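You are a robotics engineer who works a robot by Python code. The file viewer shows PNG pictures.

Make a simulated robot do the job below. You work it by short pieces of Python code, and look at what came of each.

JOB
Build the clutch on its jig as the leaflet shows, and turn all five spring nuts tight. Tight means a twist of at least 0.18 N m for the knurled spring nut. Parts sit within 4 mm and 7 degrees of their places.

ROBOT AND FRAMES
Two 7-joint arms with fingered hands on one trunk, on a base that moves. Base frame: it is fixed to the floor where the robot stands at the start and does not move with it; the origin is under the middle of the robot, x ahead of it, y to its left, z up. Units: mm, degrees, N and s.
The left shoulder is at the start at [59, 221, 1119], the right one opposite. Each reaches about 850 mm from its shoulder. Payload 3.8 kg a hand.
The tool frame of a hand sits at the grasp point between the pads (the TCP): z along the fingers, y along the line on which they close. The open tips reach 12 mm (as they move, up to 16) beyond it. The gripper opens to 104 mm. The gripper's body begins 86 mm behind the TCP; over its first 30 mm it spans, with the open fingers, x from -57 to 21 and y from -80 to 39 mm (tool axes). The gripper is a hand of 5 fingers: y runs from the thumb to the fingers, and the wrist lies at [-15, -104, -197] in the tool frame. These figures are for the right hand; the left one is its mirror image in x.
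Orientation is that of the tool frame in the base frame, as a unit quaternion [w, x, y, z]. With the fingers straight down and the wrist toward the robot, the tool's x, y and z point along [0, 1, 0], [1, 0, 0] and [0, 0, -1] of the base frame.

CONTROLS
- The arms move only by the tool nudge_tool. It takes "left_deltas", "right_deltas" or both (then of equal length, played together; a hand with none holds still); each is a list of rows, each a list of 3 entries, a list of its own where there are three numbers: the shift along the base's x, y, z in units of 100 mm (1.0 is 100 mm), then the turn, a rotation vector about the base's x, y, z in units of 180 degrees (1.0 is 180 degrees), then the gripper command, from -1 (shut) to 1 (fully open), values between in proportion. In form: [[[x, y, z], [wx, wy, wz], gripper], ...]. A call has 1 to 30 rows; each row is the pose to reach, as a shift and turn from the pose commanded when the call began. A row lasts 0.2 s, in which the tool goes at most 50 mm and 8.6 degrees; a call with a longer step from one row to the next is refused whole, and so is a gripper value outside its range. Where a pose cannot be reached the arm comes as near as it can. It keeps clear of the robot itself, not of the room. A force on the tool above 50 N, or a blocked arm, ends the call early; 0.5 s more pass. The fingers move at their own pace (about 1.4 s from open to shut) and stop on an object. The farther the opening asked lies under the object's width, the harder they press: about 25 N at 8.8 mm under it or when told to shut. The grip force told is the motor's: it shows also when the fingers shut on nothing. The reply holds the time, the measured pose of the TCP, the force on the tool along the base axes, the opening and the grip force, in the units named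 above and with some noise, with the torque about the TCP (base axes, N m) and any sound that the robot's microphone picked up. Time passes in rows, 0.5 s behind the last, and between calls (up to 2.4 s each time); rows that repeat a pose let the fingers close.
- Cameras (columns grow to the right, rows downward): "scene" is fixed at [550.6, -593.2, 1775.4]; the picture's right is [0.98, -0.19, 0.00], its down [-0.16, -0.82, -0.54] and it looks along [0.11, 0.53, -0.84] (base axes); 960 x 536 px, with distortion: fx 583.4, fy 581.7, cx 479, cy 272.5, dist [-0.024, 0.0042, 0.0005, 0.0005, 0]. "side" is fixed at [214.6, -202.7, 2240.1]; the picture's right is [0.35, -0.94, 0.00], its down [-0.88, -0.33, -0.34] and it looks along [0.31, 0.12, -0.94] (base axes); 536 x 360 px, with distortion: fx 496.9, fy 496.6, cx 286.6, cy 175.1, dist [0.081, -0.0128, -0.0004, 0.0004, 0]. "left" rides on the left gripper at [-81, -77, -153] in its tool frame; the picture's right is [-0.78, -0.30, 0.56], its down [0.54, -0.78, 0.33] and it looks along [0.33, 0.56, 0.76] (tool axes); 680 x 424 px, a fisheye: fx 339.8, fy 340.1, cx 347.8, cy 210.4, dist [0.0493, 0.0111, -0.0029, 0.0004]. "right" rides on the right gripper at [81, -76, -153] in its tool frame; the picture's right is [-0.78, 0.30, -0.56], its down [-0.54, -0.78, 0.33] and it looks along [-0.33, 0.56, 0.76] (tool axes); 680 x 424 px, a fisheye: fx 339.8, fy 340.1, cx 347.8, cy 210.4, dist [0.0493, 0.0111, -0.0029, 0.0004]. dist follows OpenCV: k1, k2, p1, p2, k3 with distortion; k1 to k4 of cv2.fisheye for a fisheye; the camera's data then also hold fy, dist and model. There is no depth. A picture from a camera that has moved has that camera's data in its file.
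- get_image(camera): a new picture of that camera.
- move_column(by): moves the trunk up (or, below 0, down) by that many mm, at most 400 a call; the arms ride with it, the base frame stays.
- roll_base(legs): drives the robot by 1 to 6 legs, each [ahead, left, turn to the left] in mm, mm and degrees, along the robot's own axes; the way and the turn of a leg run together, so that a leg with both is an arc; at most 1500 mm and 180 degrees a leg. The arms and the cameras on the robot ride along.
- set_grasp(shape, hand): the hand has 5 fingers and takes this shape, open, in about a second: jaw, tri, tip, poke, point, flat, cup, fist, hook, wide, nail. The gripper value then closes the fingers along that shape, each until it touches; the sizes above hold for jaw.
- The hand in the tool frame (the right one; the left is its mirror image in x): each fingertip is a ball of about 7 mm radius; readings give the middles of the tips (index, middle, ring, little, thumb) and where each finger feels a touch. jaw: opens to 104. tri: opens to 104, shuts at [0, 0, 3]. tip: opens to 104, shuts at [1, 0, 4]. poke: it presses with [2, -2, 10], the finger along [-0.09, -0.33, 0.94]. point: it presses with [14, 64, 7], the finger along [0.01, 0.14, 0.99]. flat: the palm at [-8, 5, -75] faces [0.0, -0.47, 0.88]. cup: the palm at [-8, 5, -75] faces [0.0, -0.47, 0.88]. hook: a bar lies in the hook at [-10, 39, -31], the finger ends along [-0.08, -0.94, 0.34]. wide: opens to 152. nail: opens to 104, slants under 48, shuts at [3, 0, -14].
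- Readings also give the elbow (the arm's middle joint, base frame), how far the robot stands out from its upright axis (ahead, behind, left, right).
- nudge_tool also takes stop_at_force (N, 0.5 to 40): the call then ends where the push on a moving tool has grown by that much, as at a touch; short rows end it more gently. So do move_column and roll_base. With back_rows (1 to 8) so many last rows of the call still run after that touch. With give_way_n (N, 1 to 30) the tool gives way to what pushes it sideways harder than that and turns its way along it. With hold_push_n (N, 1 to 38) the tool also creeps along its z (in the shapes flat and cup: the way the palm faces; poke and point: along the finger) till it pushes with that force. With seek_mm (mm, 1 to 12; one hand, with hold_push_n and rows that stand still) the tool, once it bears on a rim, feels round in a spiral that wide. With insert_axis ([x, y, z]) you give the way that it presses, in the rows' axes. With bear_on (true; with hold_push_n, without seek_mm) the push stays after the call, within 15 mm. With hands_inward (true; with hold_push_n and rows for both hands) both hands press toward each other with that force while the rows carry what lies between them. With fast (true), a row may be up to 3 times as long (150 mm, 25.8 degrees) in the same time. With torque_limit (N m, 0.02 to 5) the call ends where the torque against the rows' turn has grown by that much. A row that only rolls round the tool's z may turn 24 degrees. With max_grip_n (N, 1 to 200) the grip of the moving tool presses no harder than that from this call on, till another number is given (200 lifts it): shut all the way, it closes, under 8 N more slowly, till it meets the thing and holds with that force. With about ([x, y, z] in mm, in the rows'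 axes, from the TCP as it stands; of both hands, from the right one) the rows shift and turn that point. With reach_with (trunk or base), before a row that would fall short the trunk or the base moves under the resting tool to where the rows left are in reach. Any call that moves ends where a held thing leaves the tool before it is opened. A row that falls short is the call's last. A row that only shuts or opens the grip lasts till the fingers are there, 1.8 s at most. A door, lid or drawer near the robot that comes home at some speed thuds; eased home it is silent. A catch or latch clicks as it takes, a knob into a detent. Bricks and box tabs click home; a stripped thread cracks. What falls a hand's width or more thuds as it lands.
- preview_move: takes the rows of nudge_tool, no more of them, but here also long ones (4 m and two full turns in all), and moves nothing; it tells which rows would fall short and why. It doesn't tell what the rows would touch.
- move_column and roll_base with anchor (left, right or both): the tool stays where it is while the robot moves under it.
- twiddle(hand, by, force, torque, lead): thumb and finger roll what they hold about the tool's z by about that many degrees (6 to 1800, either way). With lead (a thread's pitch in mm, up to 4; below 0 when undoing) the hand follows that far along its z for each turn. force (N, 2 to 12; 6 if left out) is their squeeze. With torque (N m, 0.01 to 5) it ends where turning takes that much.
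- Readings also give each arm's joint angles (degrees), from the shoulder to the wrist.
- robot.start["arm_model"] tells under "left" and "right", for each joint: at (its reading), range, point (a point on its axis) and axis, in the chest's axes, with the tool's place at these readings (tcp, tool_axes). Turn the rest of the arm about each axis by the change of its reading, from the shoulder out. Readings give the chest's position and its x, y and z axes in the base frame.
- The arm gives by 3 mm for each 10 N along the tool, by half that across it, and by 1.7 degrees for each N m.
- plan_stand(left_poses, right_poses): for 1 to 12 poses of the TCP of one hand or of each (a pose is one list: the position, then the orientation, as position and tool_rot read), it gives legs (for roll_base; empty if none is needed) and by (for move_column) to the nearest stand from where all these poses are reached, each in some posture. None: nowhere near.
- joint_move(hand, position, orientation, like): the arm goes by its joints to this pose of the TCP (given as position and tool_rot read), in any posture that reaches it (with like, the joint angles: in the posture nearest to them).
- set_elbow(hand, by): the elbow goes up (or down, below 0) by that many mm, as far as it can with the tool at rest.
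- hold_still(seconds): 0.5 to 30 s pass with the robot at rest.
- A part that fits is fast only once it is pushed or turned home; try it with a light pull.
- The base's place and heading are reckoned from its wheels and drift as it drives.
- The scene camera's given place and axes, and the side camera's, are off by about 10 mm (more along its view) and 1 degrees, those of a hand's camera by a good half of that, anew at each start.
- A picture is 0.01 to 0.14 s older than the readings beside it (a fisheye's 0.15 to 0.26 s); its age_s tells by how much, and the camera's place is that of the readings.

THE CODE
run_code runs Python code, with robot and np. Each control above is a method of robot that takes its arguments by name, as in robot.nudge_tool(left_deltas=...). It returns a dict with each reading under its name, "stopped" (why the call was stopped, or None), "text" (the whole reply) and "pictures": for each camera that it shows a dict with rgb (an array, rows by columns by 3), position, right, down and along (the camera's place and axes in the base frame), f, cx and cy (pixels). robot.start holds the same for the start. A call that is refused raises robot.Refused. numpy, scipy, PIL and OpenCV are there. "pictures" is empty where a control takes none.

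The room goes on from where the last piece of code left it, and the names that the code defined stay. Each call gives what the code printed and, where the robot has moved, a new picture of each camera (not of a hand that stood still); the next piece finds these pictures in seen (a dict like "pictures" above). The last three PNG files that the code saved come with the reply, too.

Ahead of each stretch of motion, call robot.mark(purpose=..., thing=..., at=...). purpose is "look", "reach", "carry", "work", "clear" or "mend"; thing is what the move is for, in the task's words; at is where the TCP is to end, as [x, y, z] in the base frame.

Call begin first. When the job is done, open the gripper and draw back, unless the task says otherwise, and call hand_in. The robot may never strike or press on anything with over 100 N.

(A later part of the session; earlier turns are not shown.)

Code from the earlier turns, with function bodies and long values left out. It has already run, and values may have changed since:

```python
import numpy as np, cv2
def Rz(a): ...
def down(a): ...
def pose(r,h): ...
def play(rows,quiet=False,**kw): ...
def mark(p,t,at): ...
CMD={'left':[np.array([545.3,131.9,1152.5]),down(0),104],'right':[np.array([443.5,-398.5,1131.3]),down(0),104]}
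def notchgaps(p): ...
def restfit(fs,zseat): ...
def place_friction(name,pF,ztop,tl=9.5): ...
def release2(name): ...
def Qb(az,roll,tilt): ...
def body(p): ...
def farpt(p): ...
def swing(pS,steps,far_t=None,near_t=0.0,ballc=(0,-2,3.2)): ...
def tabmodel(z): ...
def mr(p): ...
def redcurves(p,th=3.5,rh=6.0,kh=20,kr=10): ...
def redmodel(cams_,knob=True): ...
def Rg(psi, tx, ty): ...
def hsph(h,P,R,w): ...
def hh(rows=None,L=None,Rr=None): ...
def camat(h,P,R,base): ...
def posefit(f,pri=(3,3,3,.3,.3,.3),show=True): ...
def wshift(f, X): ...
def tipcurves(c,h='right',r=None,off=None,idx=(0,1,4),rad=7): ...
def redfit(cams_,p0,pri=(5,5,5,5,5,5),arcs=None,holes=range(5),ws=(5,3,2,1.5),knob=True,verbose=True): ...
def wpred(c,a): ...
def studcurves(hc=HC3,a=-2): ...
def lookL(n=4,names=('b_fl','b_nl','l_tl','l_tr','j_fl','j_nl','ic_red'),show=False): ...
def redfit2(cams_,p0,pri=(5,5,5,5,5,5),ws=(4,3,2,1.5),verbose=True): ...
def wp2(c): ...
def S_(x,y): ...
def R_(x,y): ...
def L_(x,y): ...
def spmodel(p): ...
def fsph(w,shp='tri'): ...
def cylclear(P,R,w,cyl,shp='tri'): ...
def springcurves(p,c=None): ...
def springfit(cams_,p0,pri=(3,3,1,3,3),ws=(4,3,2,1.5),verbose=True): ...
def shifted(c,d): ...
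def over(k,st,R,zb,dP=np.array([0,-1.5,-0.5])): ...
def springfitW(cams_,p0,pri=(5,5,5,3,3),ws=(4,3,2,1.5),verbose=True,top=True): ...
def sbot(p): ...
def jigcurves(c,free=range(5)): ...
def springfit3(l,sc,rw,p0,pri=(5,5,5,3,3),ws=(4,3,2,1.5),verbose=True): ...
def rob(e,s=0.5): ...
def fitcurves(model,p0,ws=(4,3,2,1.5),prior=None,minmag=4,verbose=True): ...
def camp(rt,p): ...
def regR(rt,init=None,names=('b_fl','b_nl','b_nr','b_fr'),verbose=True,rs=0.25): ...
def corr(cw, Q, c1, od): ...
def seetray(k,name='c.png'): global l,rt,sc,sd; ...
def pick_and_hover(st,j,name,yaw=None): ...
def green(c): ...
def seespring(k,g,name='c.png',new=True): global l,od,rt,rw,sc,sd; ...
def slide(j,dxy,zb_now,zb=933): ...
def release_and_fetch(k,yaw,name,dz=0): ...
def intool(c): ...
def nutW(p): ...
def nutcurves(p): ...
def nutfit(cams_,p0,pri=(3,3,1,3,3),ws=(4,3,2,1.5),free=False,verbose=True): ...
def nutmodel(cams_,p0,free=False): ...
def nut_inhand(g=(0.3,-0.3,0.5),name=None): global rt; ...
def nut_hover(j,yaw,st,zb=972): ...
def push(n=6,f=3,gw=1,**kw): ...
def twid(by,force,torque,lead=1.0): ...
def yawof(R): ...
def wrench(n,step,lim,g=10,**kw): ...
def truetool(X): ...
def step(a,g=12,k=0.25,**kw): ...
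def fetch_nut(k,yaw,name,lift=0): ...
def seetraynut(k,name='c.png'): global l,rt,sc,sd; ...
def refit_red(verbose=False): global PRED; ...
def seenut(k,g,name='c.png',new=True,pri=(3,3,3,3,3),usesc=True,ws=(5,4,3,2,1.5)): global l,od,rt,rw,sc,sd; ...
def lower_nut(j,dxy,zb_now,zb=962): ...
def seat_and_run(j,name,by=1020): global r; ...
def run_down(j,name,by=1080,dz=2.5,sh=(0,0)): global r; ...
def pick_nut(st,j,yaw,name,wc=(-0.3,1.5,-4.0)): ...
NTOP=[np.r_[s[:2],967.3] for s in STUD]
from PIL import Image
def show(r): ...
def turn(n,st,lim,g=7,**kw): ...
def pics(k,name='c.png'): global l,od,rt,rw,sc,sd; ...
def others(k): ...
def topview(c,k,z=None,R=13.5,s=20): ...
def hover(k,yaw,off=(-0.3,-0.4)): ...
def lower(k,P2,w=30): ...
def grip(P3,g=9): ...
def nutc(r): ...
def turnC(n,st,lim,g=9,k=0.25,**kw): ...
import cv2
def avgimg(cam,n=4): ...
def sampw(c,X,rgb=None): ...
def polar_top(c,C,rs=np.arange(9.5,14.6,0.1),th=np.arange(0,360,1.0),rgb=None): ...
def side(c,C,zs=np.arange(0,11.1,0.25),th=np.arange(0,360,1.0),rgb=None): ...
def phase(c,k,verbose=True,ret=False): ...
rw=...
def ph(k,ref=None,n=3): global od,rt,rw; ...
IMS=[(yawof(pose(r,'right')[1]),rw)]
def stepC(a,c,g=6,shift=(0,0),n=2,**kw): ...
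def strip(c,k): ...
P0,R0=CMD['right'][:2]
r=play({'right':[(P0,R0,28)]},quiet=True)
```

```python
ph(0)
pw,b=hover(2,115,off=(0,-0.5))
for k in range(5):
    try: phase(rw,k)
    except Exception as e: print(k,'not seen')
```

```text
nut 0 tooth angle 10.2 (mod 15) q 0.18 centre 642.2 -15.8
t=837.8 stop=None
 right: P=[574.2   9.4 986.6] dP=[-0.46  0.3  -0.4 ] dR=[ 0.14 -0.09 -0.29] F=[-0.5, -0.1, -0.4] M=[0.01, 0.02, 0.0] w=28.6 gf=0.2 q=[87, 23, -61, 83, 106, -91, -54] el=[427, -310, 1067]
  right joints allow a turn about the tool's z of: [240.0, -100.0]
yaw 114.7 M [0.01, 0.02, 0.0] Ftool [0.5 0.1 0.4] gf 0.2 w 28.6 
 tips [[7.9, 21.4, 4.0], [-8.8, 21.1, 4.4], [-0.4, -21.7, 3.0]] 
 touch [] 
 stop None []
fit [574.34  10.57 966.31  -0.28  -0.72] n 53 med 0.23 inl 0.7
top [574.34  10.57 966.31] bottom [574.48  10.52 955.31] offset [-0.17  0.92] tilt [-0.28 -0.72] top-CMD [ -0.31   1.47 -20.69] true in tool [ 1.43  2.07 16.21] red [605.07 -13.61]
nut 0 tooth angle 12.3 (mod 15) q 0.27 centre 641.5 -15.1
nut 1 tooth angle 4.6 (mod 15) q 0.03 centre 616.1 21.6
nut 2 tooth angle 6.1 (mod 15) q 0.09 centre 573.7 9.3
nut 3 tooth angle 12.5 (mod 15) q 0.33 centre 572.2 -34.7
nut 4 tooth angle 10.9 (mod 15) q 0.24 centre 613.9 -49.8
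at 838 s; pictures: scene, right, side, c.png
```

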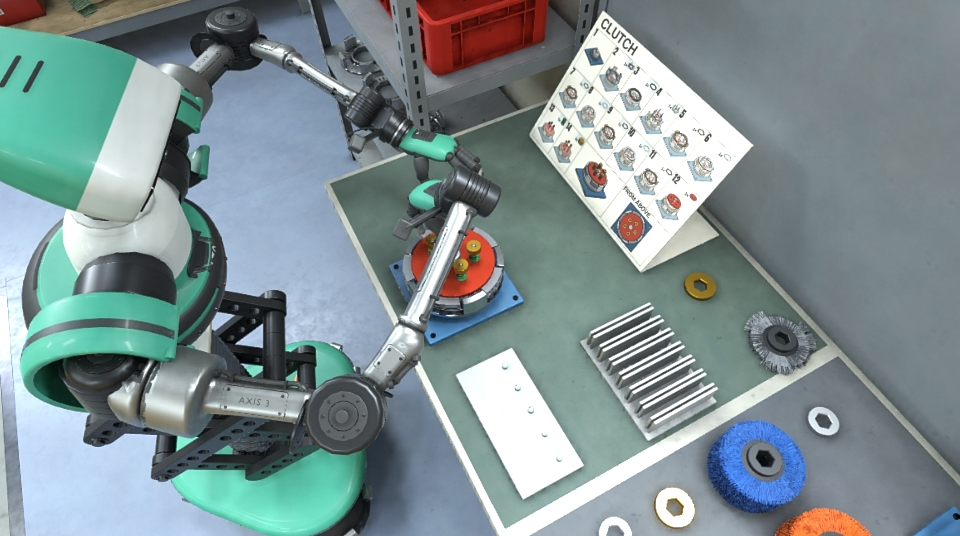

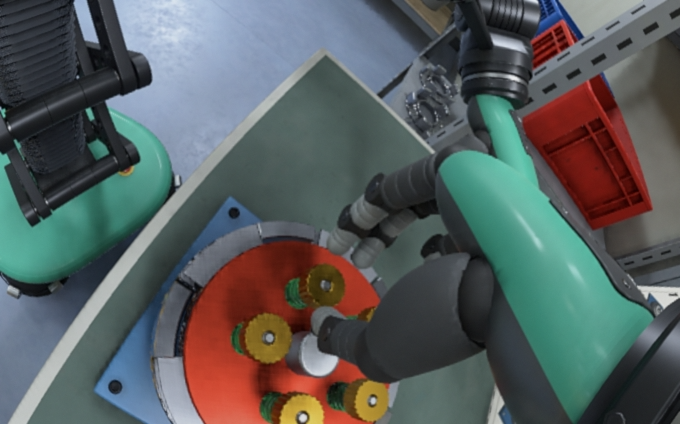

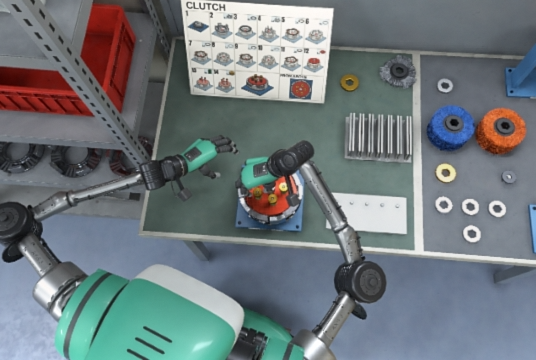

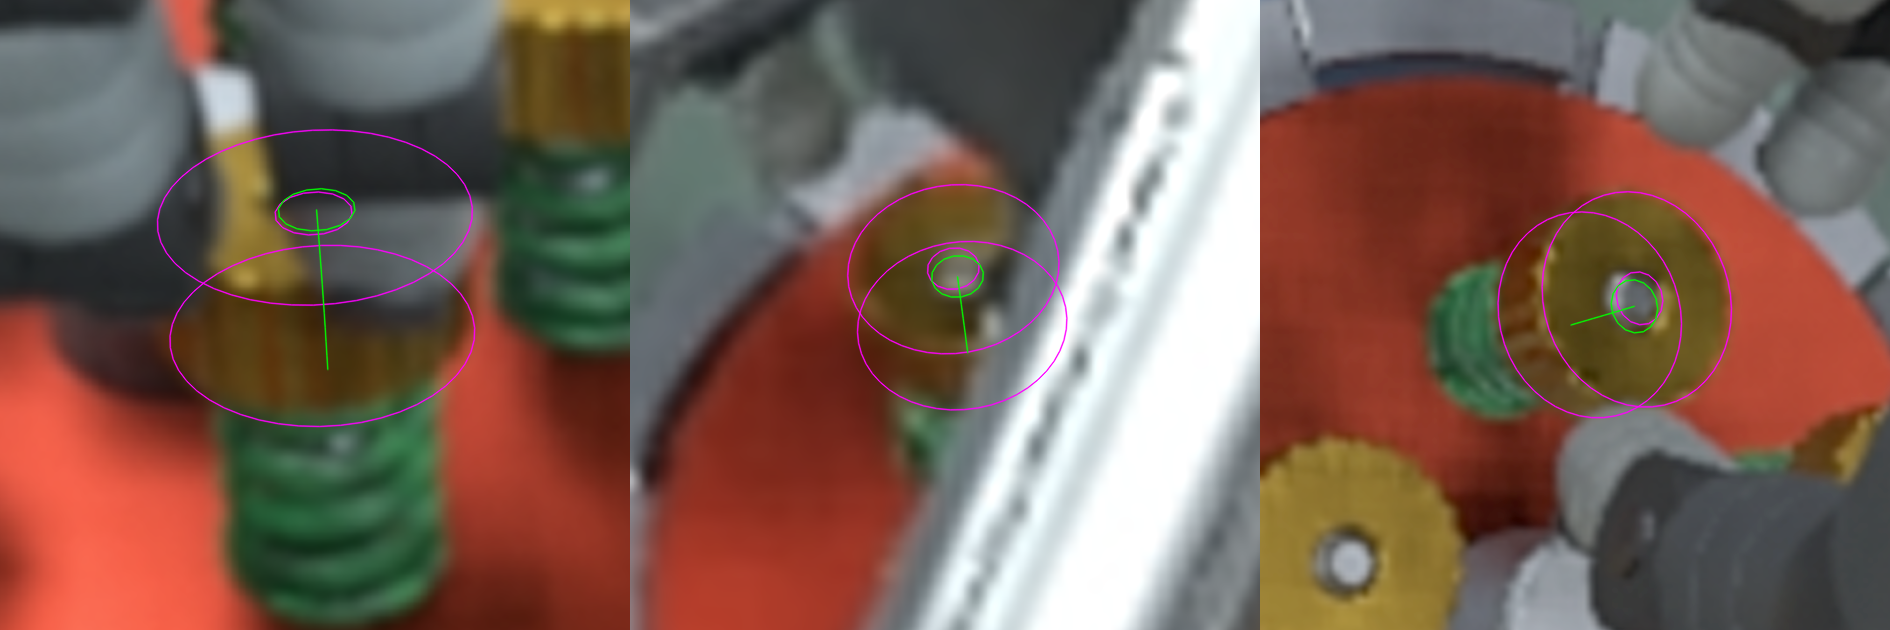

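```python
pw,b=lower(2,[574.6,9.4,968.0]); phase(rw,2)
```

```text
t=839.1 stop=None
 right: P=[574.6   6.8 966.1] dP=[ 0.  -2.6 -1.9] dR=[ 0.02 -0.11 -0.4 ] F=[-0.5, 0.0, -0.5] M=[0.02, -0.03, -0.02] w=28.6 gf=0.0 q=[85, 24, -61, 84, 105, -90, -55] el=[425, -315, 1058]
  right joints allow a turn about the tool's z of: [240.0, -110.0]
yaw 114.6 M [0.02, -0.03, -0.02] Ftool [0.5 0.2 0.5] gf 0.0 w 28.6 
 tips [[7.9, 21.4, 4.0], [-8.8, 21.1, 4.4], [-0.4, -21.7, 3.0]] 
 touch [] 
 stop None []
fit [575.28  10.39 967.73   0.12  -0.02] n 43 med 0.22 inl 0.88
top [575.28  10.39 967.73] bottom [575.28  10.41 956.73] offset [0.63 0.82] tilt [ 0.12 -0.02] top-CMD [ 0.68  0.99 -0.27] true in tool [-0.95  2.51 -1.28] red [605.08 -13.68]
nut 2 tooth angle 4.4 (mod 15) q 0.09 centre 574.7 10.3
at 839 s; pictures: scene, right, side, c.png
```

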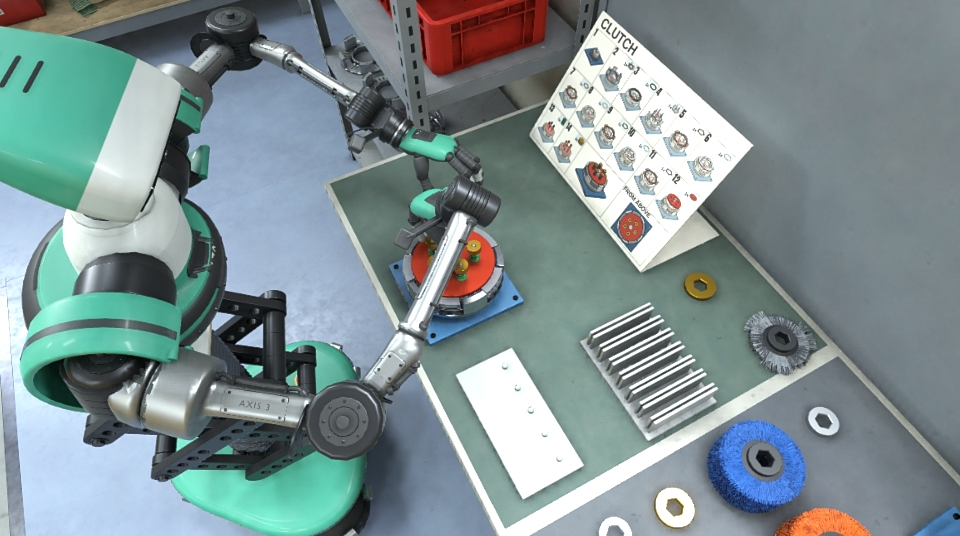

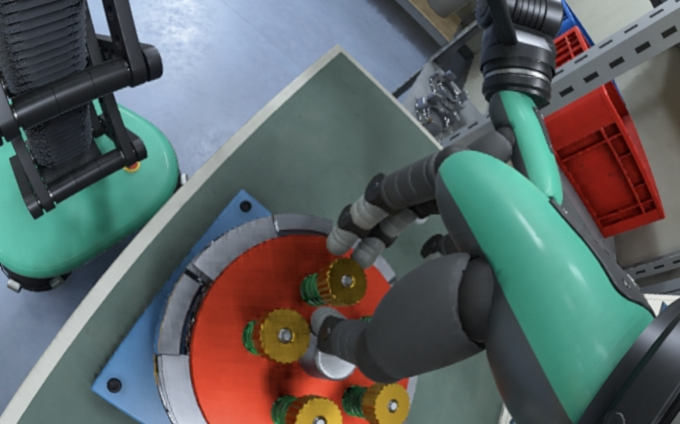

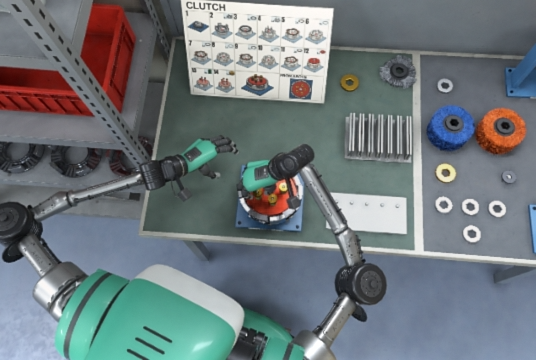

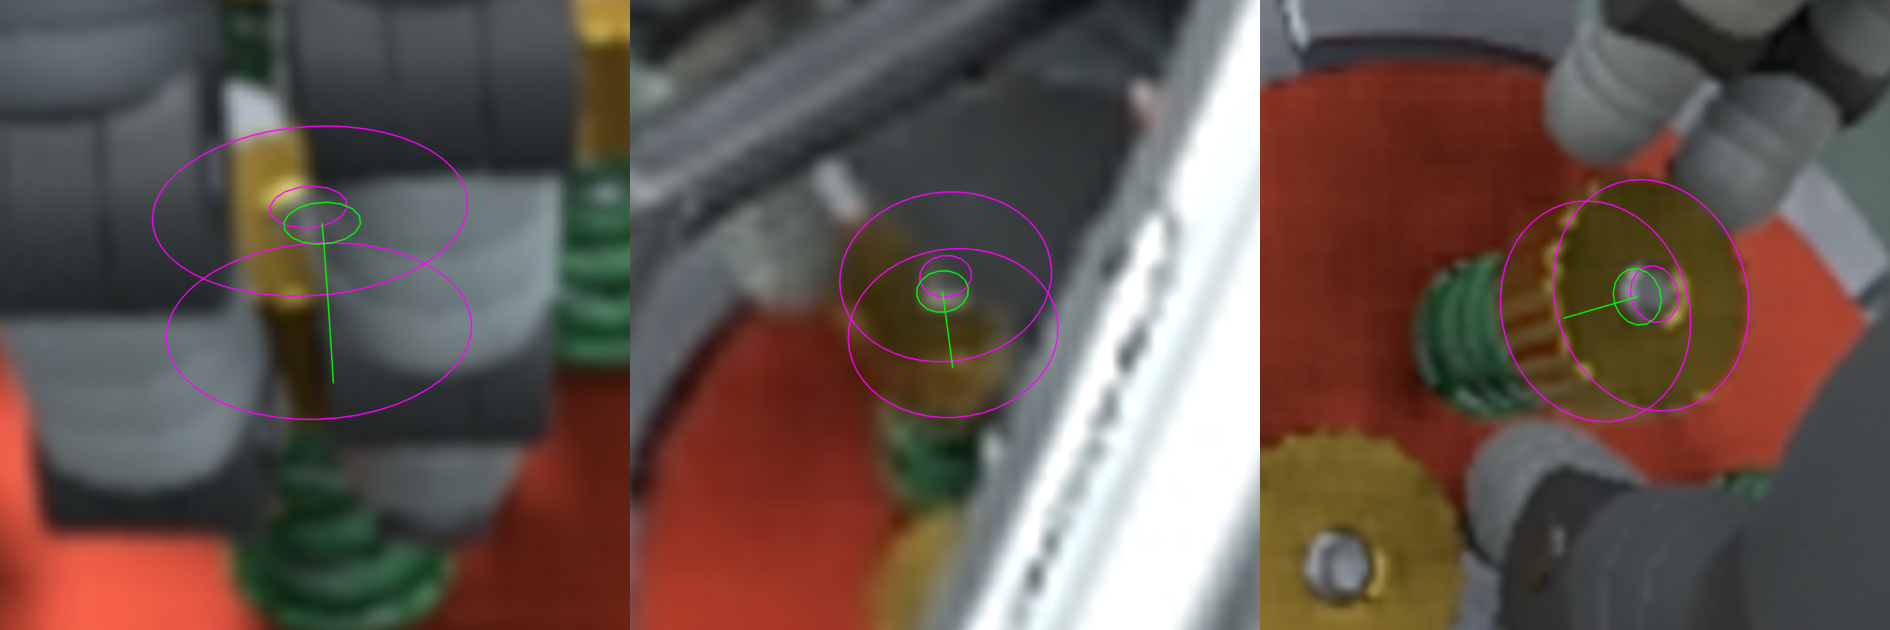

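```python
def grip(P3,g=6):
    P3=np.array(P3,float); R0=CMD['right'][1]
    mark('work','spring nut: turn tight',list(P3.round(1)))
    r=play({'right':[(P3,R0,26),(P3,R0,22),(P3,R0,g),(P3,R0,g),(P3,R0,g)]},max_grip_n=30,quiet=True); show(r); print(' nut in tool',nutc(r).round(1),'P',r['right_position'],'meanF tool',(R0.T@np.array(r['right_mean force'])).round(1)); return r
r=grip([575.3,11.1,968.2]); ph(2); IMS=[(115,rw)]
```

```text
yaw 114.5 M [0.0, -0.01, -0.01] Ftool [-3.4 -2.7 -0.2] gf 24.4 w 18.6 
 tips [[10.3, 14.8, 3.5], [-9.5, 15.7, 3.1], [1.4, -15.7, 2.2]] 
 touch [[6.8, 12.0, 3.0], [-6.7, 11.9, 3.2], [1.7, -11.3, 2.0]] 
 stop None []
 nut in tool [0.1 1.3 0. ] P [575.1, 9.5, 966.5] meanF tool [-0.3 -0.8  0.1]
nut 2 tooth angle 11.9 (mod 15) q 0.08 centre 576.0 11.1
at 842 s; pictures: scene, right, side
```

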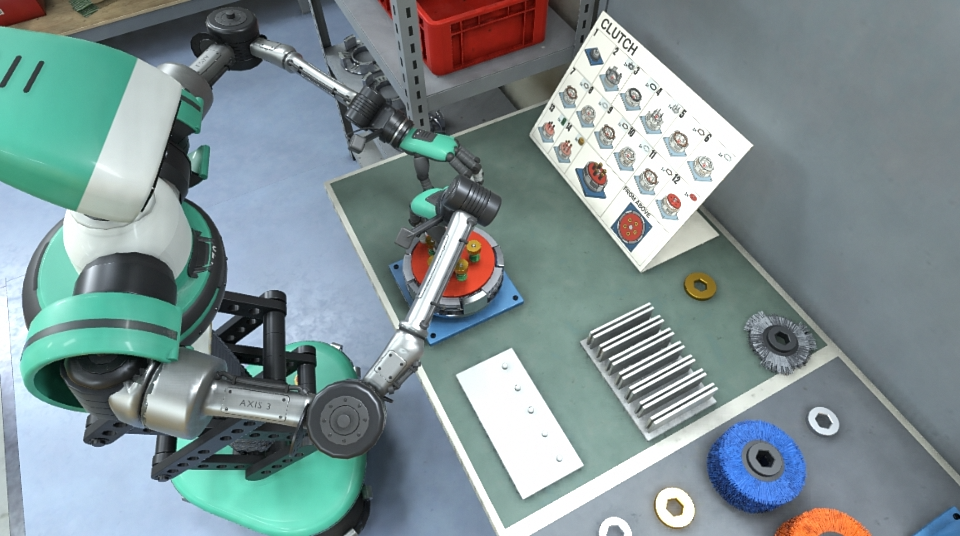

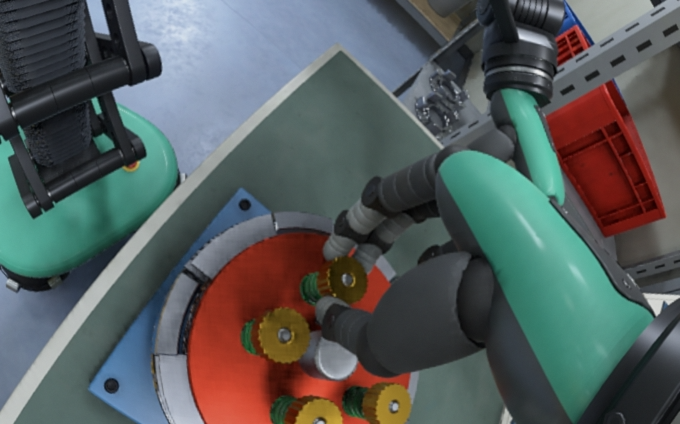

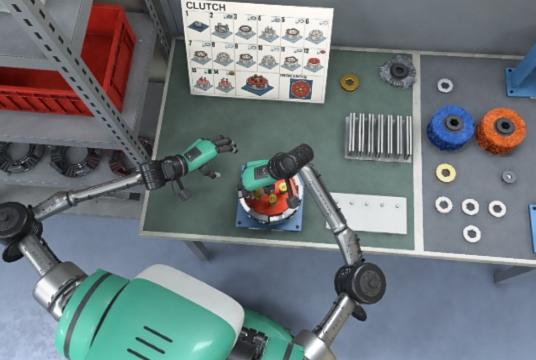

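```python
def tighten(k,ymin,first=24,st=7,c=(0.3,1.4,0),shift=(0.5,0)):
    ms=[]; r=stepC(first,c,shift=shift,n=max(2,int(first/3)),torque_limit=0.3); ms.append(r['right_moment'][2])
    while True:
        y=yawof(CMD['right'][1]); th=r['right_fingertips'][4][0]
        if r['stopped'] or ms[-1]>=0.27 or (len(ms)>1 and ms[-1]+ms[-2]>=0.48) or th>2.5 or th<-7 or y-3<ymin: break
        r=stepC(min(st,y-ymin),c,n=2); ms.append(r['right_moment'][2])
    print('torques',ms); return r
r=tighten(2,58)
ph(2)
```

```text
yaw 91.0 M [0.01, 0.05, 0.2] Ftool [ 2.5 -3.4  0.4] gf 24.9 w 17.9 
 tips [[8.0, 15.3, 3.6], [-9.5, 15.7, 3.1], [-1.8, -15.7, 2.1]] 
 touch [[5.8, 11.3, 3.1], [-6.6, 12.3, 2.5], [-2.0, -11.8, 1.8]] 
 stop None []
 nut in tool [-1.3  0.8  0. ] P [573.6, 9.8, 967.0]
yaw 84.2 M [-0.03, -0.02, 0.19] Ftool [ 3.5 -5.6  1.3] gf 24.9 w 18.1 
 tips [[8.0, 15.3, 3.6], [-9.5, 15.7, 3.1], [-1.9, -16.7, 1.9]] 
 touch [[6.0, 10.7, 3.3], [-6.7, 12.2, 3.3], [-0.5, -12.2, 1.8]] 
 stop None []
 nut in tool [-1.6  0.5  0. ] P [573.7, 10.2, 967.0]
yaw 77.1 M [0.01, 0.02, 0.02] Ftool [ 3.8  7.8 -0.4] gf 24.7 w 14.2 
 tips [[7.3, 9.6, 2.1], [-9.0, 9.0, 0.6], [13.0, 5.3, -4.3]] 
 touch [[-6.7, 5.1, 1.7]] 
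 stop None []
 nut in tool [ 3.3 -2.5  0. ] P [572.8, 16.3, 967.0]
torques [0.2, 0.19, 0.02]
nut 2 tooth angle 2.8 (mod 15) q 0.04 centre 575.3 9.8
at 845 s; pictures: scene, right, side
```

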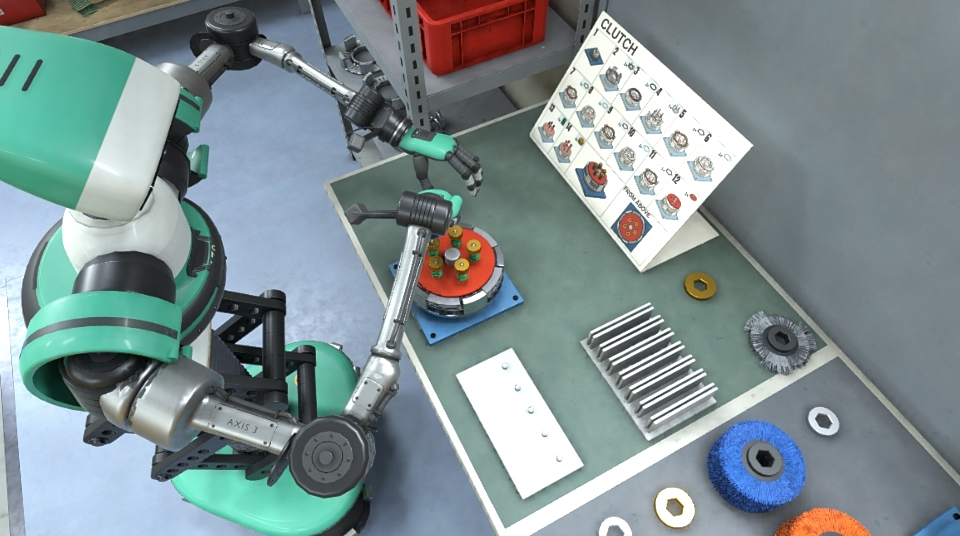

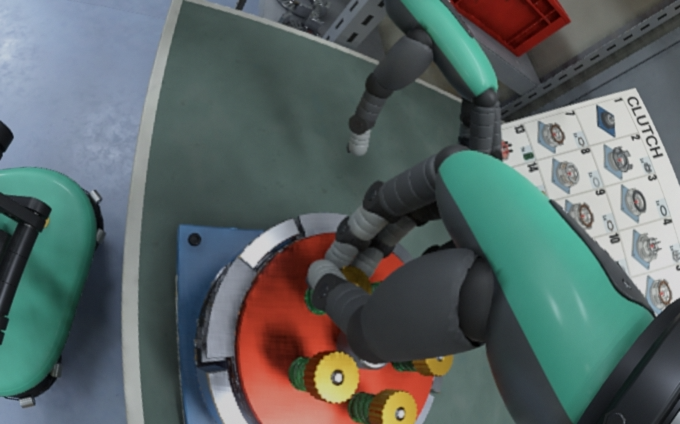

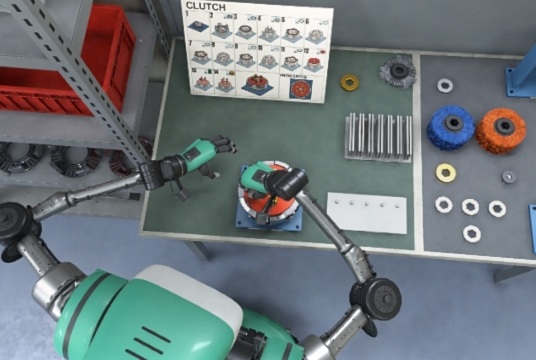

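```python
P0,R0=CMD['right'][:2]
mark('mend','spring nut: free the thumb that slid off',list(P0.round(1)))
r=play({'right':[(P0,R0,27),(P0,R0,27)]},quiet=True); show(r); print(r['right_position'],P0)
pw,b=seenut(2,np.r_[NTOP[2],0,0],usesc=False); phase(rw,2)
```

```text
yaw 76.6 M [-0.02, -0.02, 0.02] Ftool [-1.2 -1.8  0.9] gf 0.2 w 27.3 
 tips [[8.9, 20.9, 4.2], [-9.5, 21.4, 3.7], [-0.8, -23.6, 2.7]] 
 touch [[-0.9, -16.5, 3.5]] 
 stop None []
[573.3, 14.4, 967.7] [574.91  10.82 968.2 ]
fit [573.73   8.94 967.79   0.26  -0.96] n 67 med 0.26 inl 0.88
top [573.73   8.94 967.79] bottom [573.92   8.99 956.79] offset [-0.74 -0.6 ] tilt [ 0.26 -0.96] top-CMD [-1.18 -1.88 -0.41] true in tool [-0.27 -3.2  -3.8 ] red [605.01 -13.67]
nut 2 tooth angle 4.3 (mod 15) q 0.21 centre 573.9 9.2
at 848 s; pictures: scene, right, side, c.png
```

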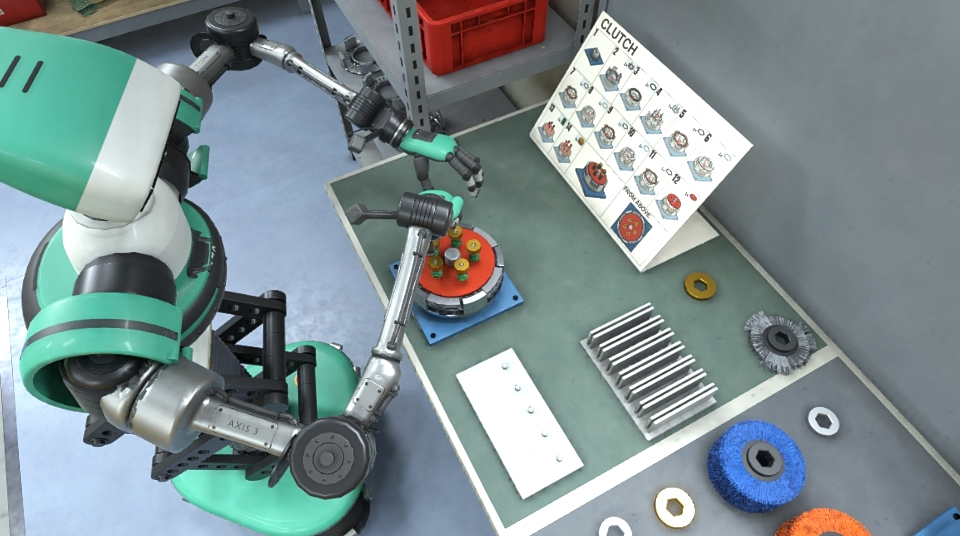

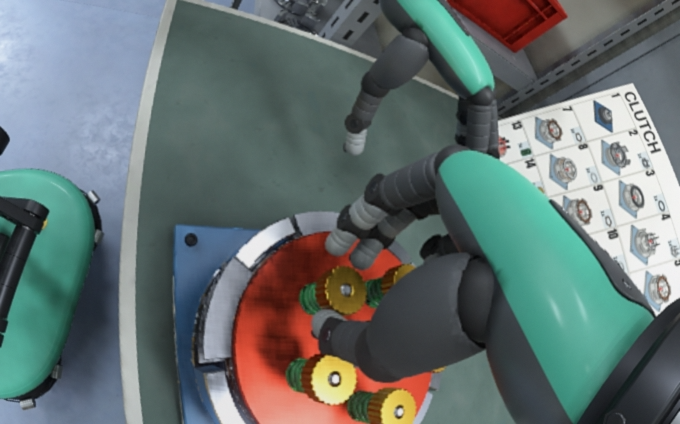

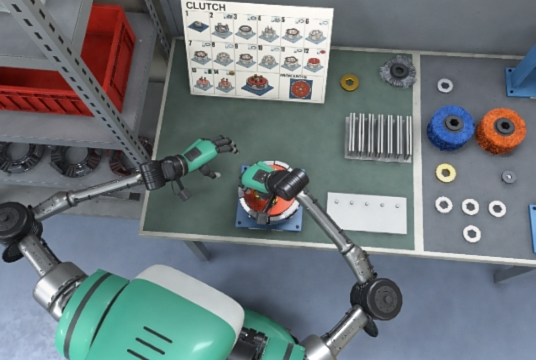

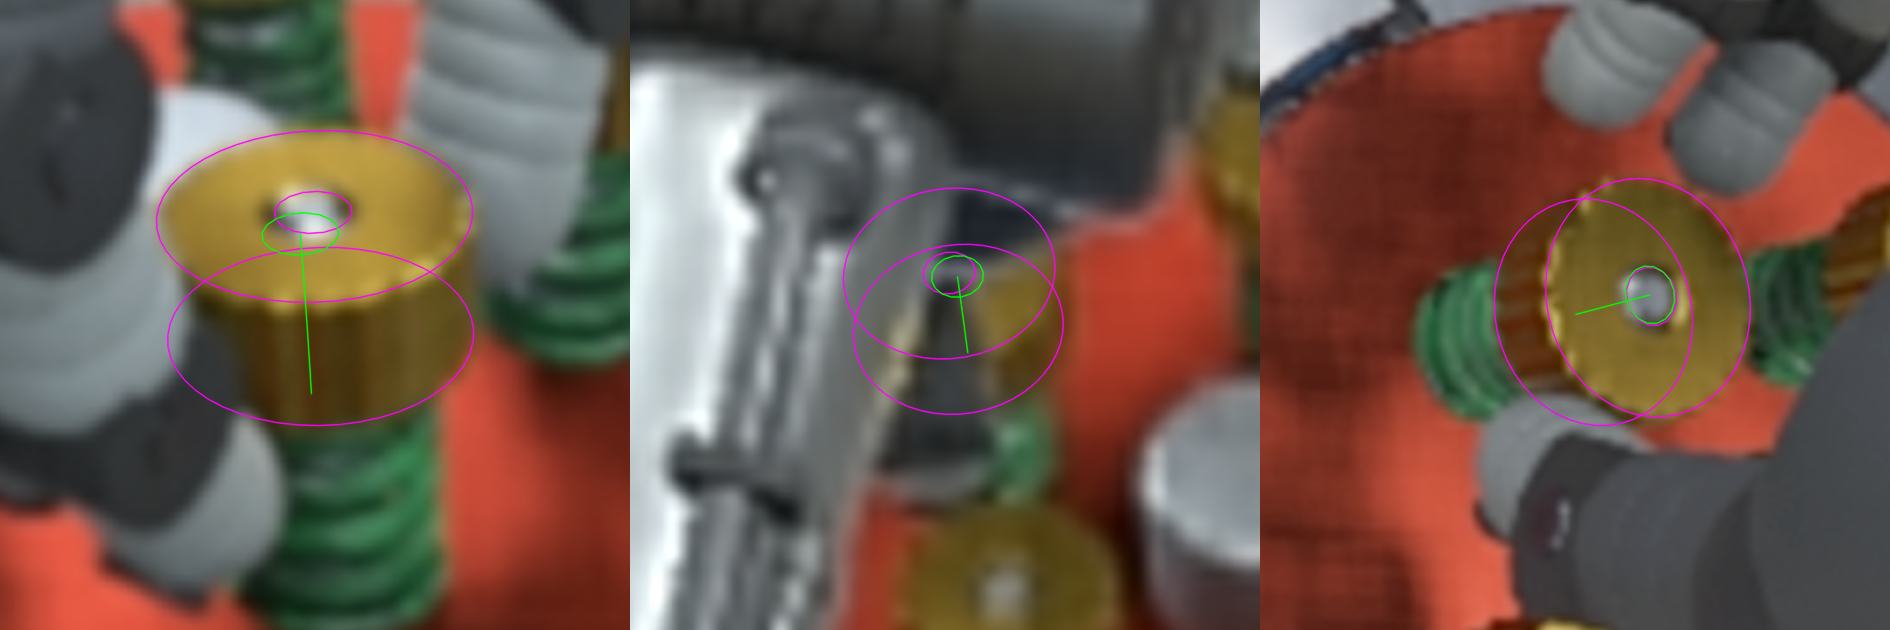

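```python
def swingback(k,yaw,Pn,w=28):
    P0,R0=CMD['right'][:2]; Pn=np.array(Pn,float); y0=yawof(R0); n=int(np.ceil(abs(yaw-y0)/7.5))
    mark('work','spring nut: second stroke',list(Pn.round(1)))
    rows=[(P0+(Pn-P0)*min(1,(i+1)/2),down(y0+(yaw-y0)*(i+1)/n),w) for i in range(n)]
    r=play({'right':rows},stop_at_force=6); show(r)
    lookL(1)
    pw,b=seenut(k,np.r_[NTOP[k],0,0],usesc=False); phase(rw,k); return pw
pw=swingback(2,116,[575.4,9.2,968.2])
```

```text
t=850.4 stop=None
 right: P=[575.3   8.  967.8] dP=[-0.1 -1.2 -0.4] dR=[-0.05  0.22 -0.46] F=[0.5, 0.1, -0.5] M=[-0.03, -0.02, -0.03] w=27.3 gf=0.1 q=[85, 23, -60, 82, 104, -92, -56] el=[425, -310, 1058]
  right joints allow a turn about the tool's z of: [240.0, -100.0]
yaw 115.5 M [-0.03, -0.02, -0.03] Ftool [-0.5 -0.1  0.5] gf 0.1 w 27.3 
 tips [[8.9, 20.9, 4.2], [-9.5, 21.4, 3.7], [0.1, -22.2, 3.3]] 
 touch [] 
 stop None []
fit [574.43   8.96 967.77  -0.44  -0.19] n 42 med 0.25 inl 0.83
top [574.43   8.96 967.77] bottom [574.47   8.88 956.77] offset [-0.19 -0.71] tilt [-0.44 -0.19] top-CMD [-0.97 -0.24 -0.43] true in tool [ 1.99  1.32 -2.21] red [604.99 -13.89]
nut 2 tooth angle 1.6 (mod 15) q 0.11 centre 574.1 9.3
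at 850 s; pictures: scene, right, side, c.png
```

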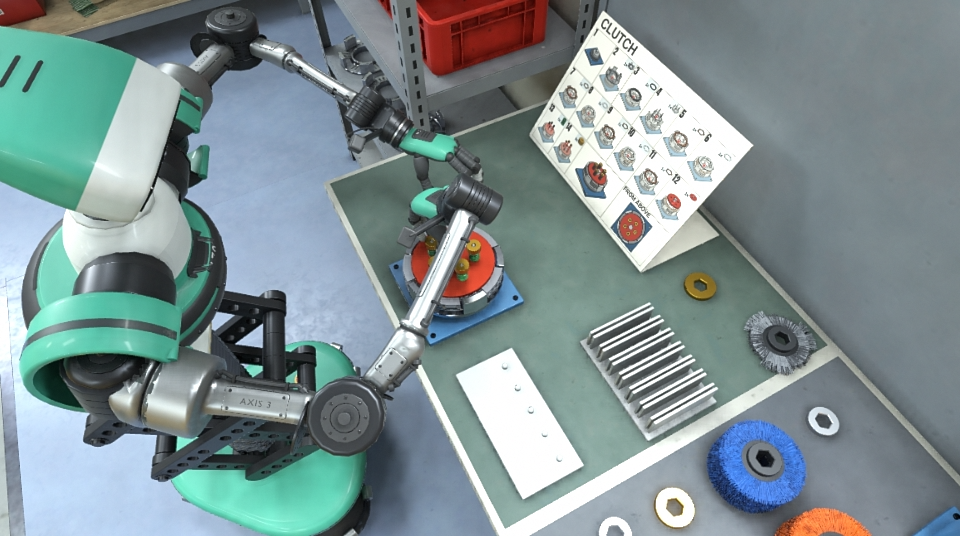

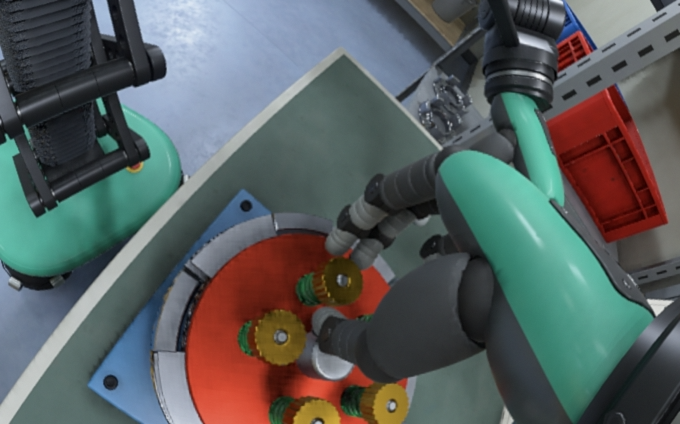

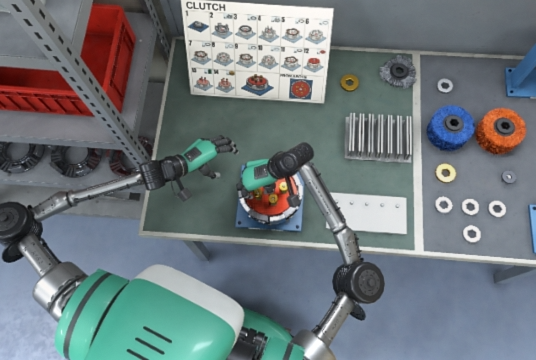

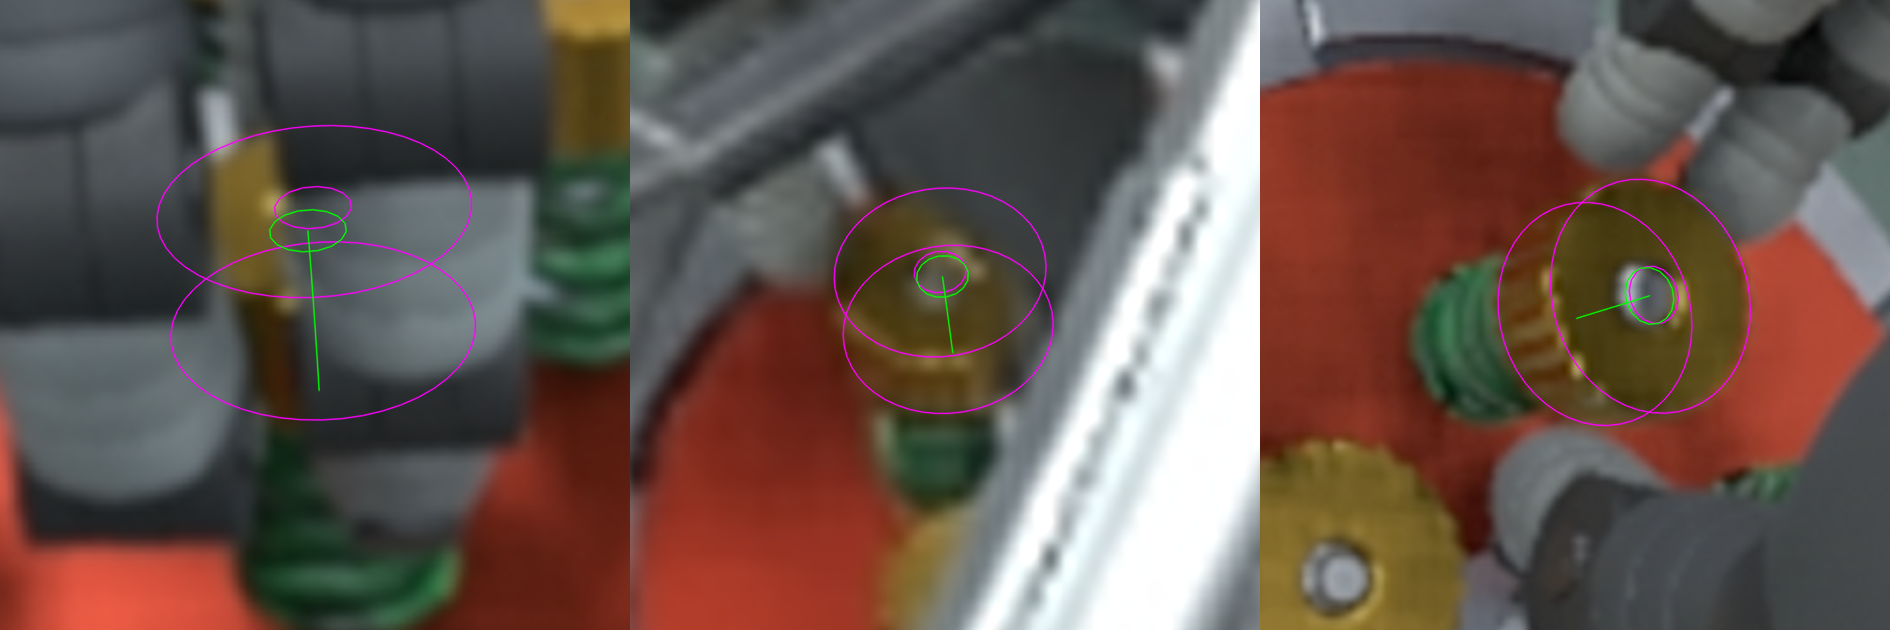

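```python
def fb(r):
    R=pose(r,'right')[1]; F=R.T@np.array(r['right_force']); c=nutc(r); off=r['right_touch'][4][0]-c[0]
    u=np.clip(0.3*(F[0]+1.5)+0.25*(off+1.8),-0.7,1.8); v=np.clip(-0.15*(F[1]+1.5),-0.7,0.7)
    return np.array([u,v]),off,F
def tighten(k,ymin,first=15,st=6,c=(0.3,1.4,0),shift=(1.0,0)):
    ms=[]; r=stepC(first,c,shift=shift,n=max(2,int(first/3))); ms.append(r['right_moment'][2])
    while True:
        y=yawof(CMD['right'][1]); th=r['right_fingertips'][4][0]
        if not all(r['right_touch'][i] for i in (0,1,4)): print('touch lost'); break
        s,off,F=fb(r); print('   off %.1f shift'%off,s.round(1))
        if r['stopped'] or ms[-1]>=0.28 or (len(ms)>1 and ms[-1]+ms[-2]>=0.48) or th>2.5 or th<-7 or y-3<ymin: break
        r=stepC(min(st,y-ymin),c,n=2,shift=s); ms.append(r['right_moment'][2])
    print('torques',ms); return r
r=grip([575.4,9.4,968.2])
if nutc(r)[0]>-0.5: r=tighten(2,58)
ph(2)
```

```text
yaw 115.4 M [0.01, 0.0, -0.05] Ftool [ 0.3 -0.9 -0.4] gf 17.7 w 19.3 
 tips [[9.0, 16.1, 4.4], [-8.3, 16.3, 3.2], [0.0, -16.2, 1.8]] 
 touch [[6.4, 13.3, 4.2], [-5.7, 12.2, 3.4], [0.0, -11.2, 1.9]] 
 stop None []
 nut in tool [1.3 1.6 0. ] P [575.4, 8.0, 967.5] meanF tool [-0.3 -0.  -0.1]
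yaw 100.6 M [0.03, 0.03, 0.1] Ftool [ 3.8 -0.9  0.3] gf 25.1 w 16.9 
 tips [[11.4, 14.7, 3.6], [-9.1, 15.9, 2.4], [-3.1, -16.5, 2.3]] 
 touch [[8.1, 12.3, 4.2], [-7.3, 12.0, 2.9], [-1.6, -10.6, 2.7]] 
 stop None []
 nut in tool [0.5 2.  0. ] P [575.7, 8.4, 967.4]
   off -2.1 shift [ 1.5 -0.1]
yaw 94.9 M [0.04, 0.06, 0.22] Ftool [ 3.  -0.8 -0.4] gf 25.2 w 17.1 
 tips [[9.9, 15.0, 4.5], [-9.0, 15.0, 3.0], [-3.1, -16.5, 2.3]] 
 touch [[8.2, 11.9, 4.1], [-7.1, 12.4, 2.8], [-1.3, -11.3, 1.9]] 
 stop None []
 nut in tool [0.2 1.7 0. ] P [575.5, 9.5, 969.0]
   off -1.5 shift [ 1.4 -0.1]
yaw 89.2 M [-0.01, 0.01, 0.28] Ftool [ 4.9 -3.  -0.3] gf 25.3 w 16.5 
 tips [[9.9, 15.0, 4.5], [-9.0, 15.0, 3.0], [-2.0, -16.6, 1.7]] 
 touch [[7.8, 12.7, 3.6], [-6.0, 10.6, 2.7], [-1.2, -11.1, 2.4]] 
 stop None []
 nut in tool [2.4 1.2 0. ] P [576.0, 9.5, 969.0]
   off -3.6 shift [1.5 0.2]
torques [0.1, 0.22, 0.28]
nut 2 tooth angle 12.0 (mod 15) q 0.08 centre 574.8 10.5
at 855 s; pictures: scene, right, side
```

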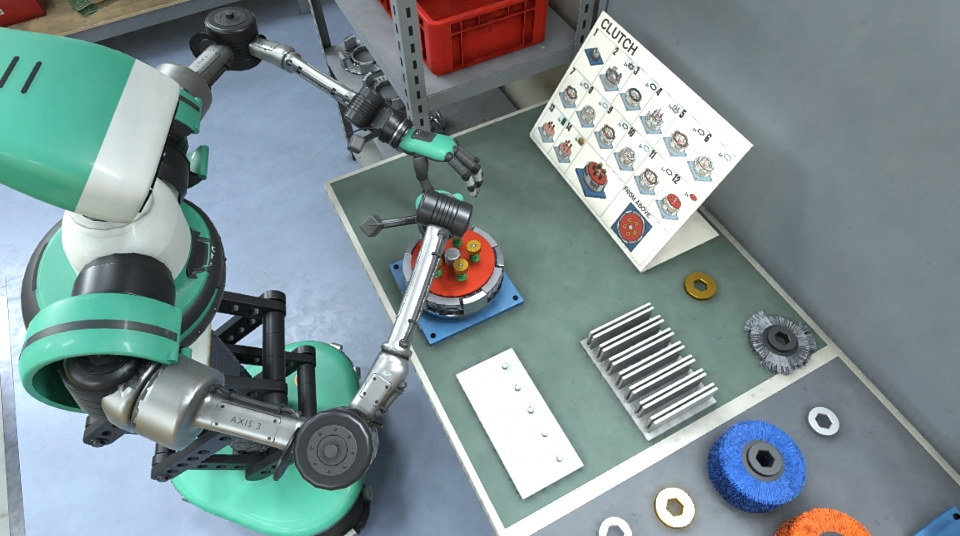

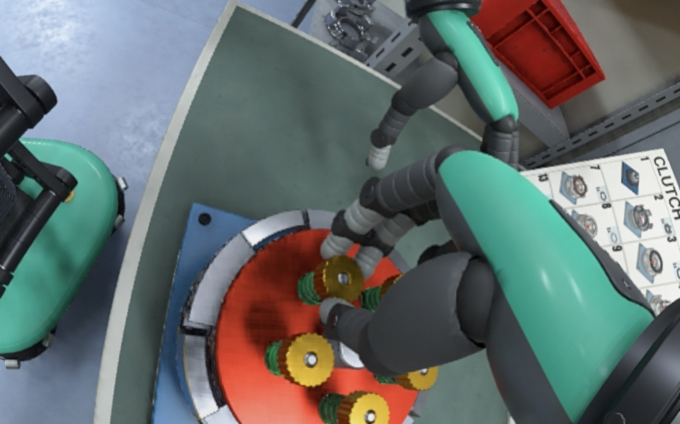

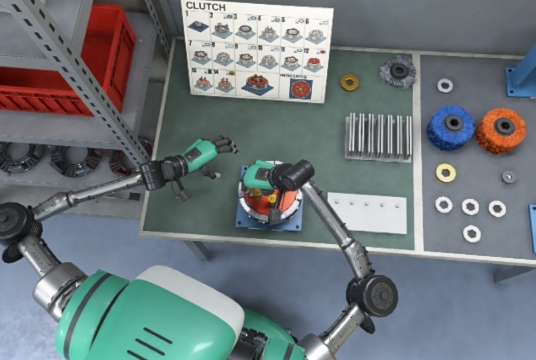

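```python
def release(c=(0,0),w=28,dyaw=0):
    P0,R0=CMD['right'][:2]
    mark('clear','spring nut',list(np.r_[P0[:2],988].round(1)))
    r=play({'right':[(P0,R0,min(w,23)),(P0+R0@np.r_[c,0],Rz(dyaw)@R0,w)]},quiet=True); show(r); return r
r=release(c=(2.5,0),dyaw=5)
if np.linalg.norm(r['right_force'])<5:
    pw,b=hover(4,107,off=(0,-0.5))
    for k in (4,3,0,2): phase(rw,k)
```

```text
yaw 93.7 M [0.02, 0.01, -0.01] Ftool [-0.3  0.5 -0.1] gf 0.0 w 29.7 
 tips [[9.7, 20.7, 3.7], [-9.5, 21.3, 4.2], [0.7, -22.4, 3.0]] 
 touch [] 
 stop None []
t=859.0 stop=None
 right: P=[615.3 -50.4 987.1] dP=[0.23 0.43 0.1 ] dR=[-0.1  -0.13 -0.2 ] F=[-0.4, -0.2, -0.1] M=[-0.03, 0.02, 0.01] w=29.6 gf=0.1 q=[87, 28, -58, 78, 104, -93, -56] el=[416, -335, 1069]
  right joints allow a turn about the tool's z of: [240.0, -90.0]
yaw 106.8 M [-0.03, 0.02, 0.01] Ftool [ 0.4 -0.1  0.1] gf 0.1 w 29.6 
 tips [[9.0, 21.9, 3.8], [-9.4, 22.0, 3.9], [0.2, -23.0, 2.6]] 
 touch [] 
 stop None []
fit [613.98 -49.86 967.32  -0.99  -1.05] n 59 med 0.27 inl 0.78
top [613.98 -49.86 967.32] bottom [614.18 -50.04 956.32] offset [-0.89  0.28] tilt [-0.99 -1.05] top-CMD [ -1.09   0.97 -19.68] true in tool [ 1.52 -1.53 16.72] red [605.27 -13.87]
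nut 4 tooth angle 9.1 (mod 15) q 0.10 centre 613.9 -50.2
nut 3 tooth angle 11.2 (mod 15) q 0.29 centre 572.4 -33.9
nut 0 tooth angle 10.5 (mod 15) q 0.12 centre 642.2 -15.4
nut 2 tooth angle 12.1 (mod 15) q 0.14 centre 574.9 10.3
at 859 s; pictures: scene, right, side, c.png
```

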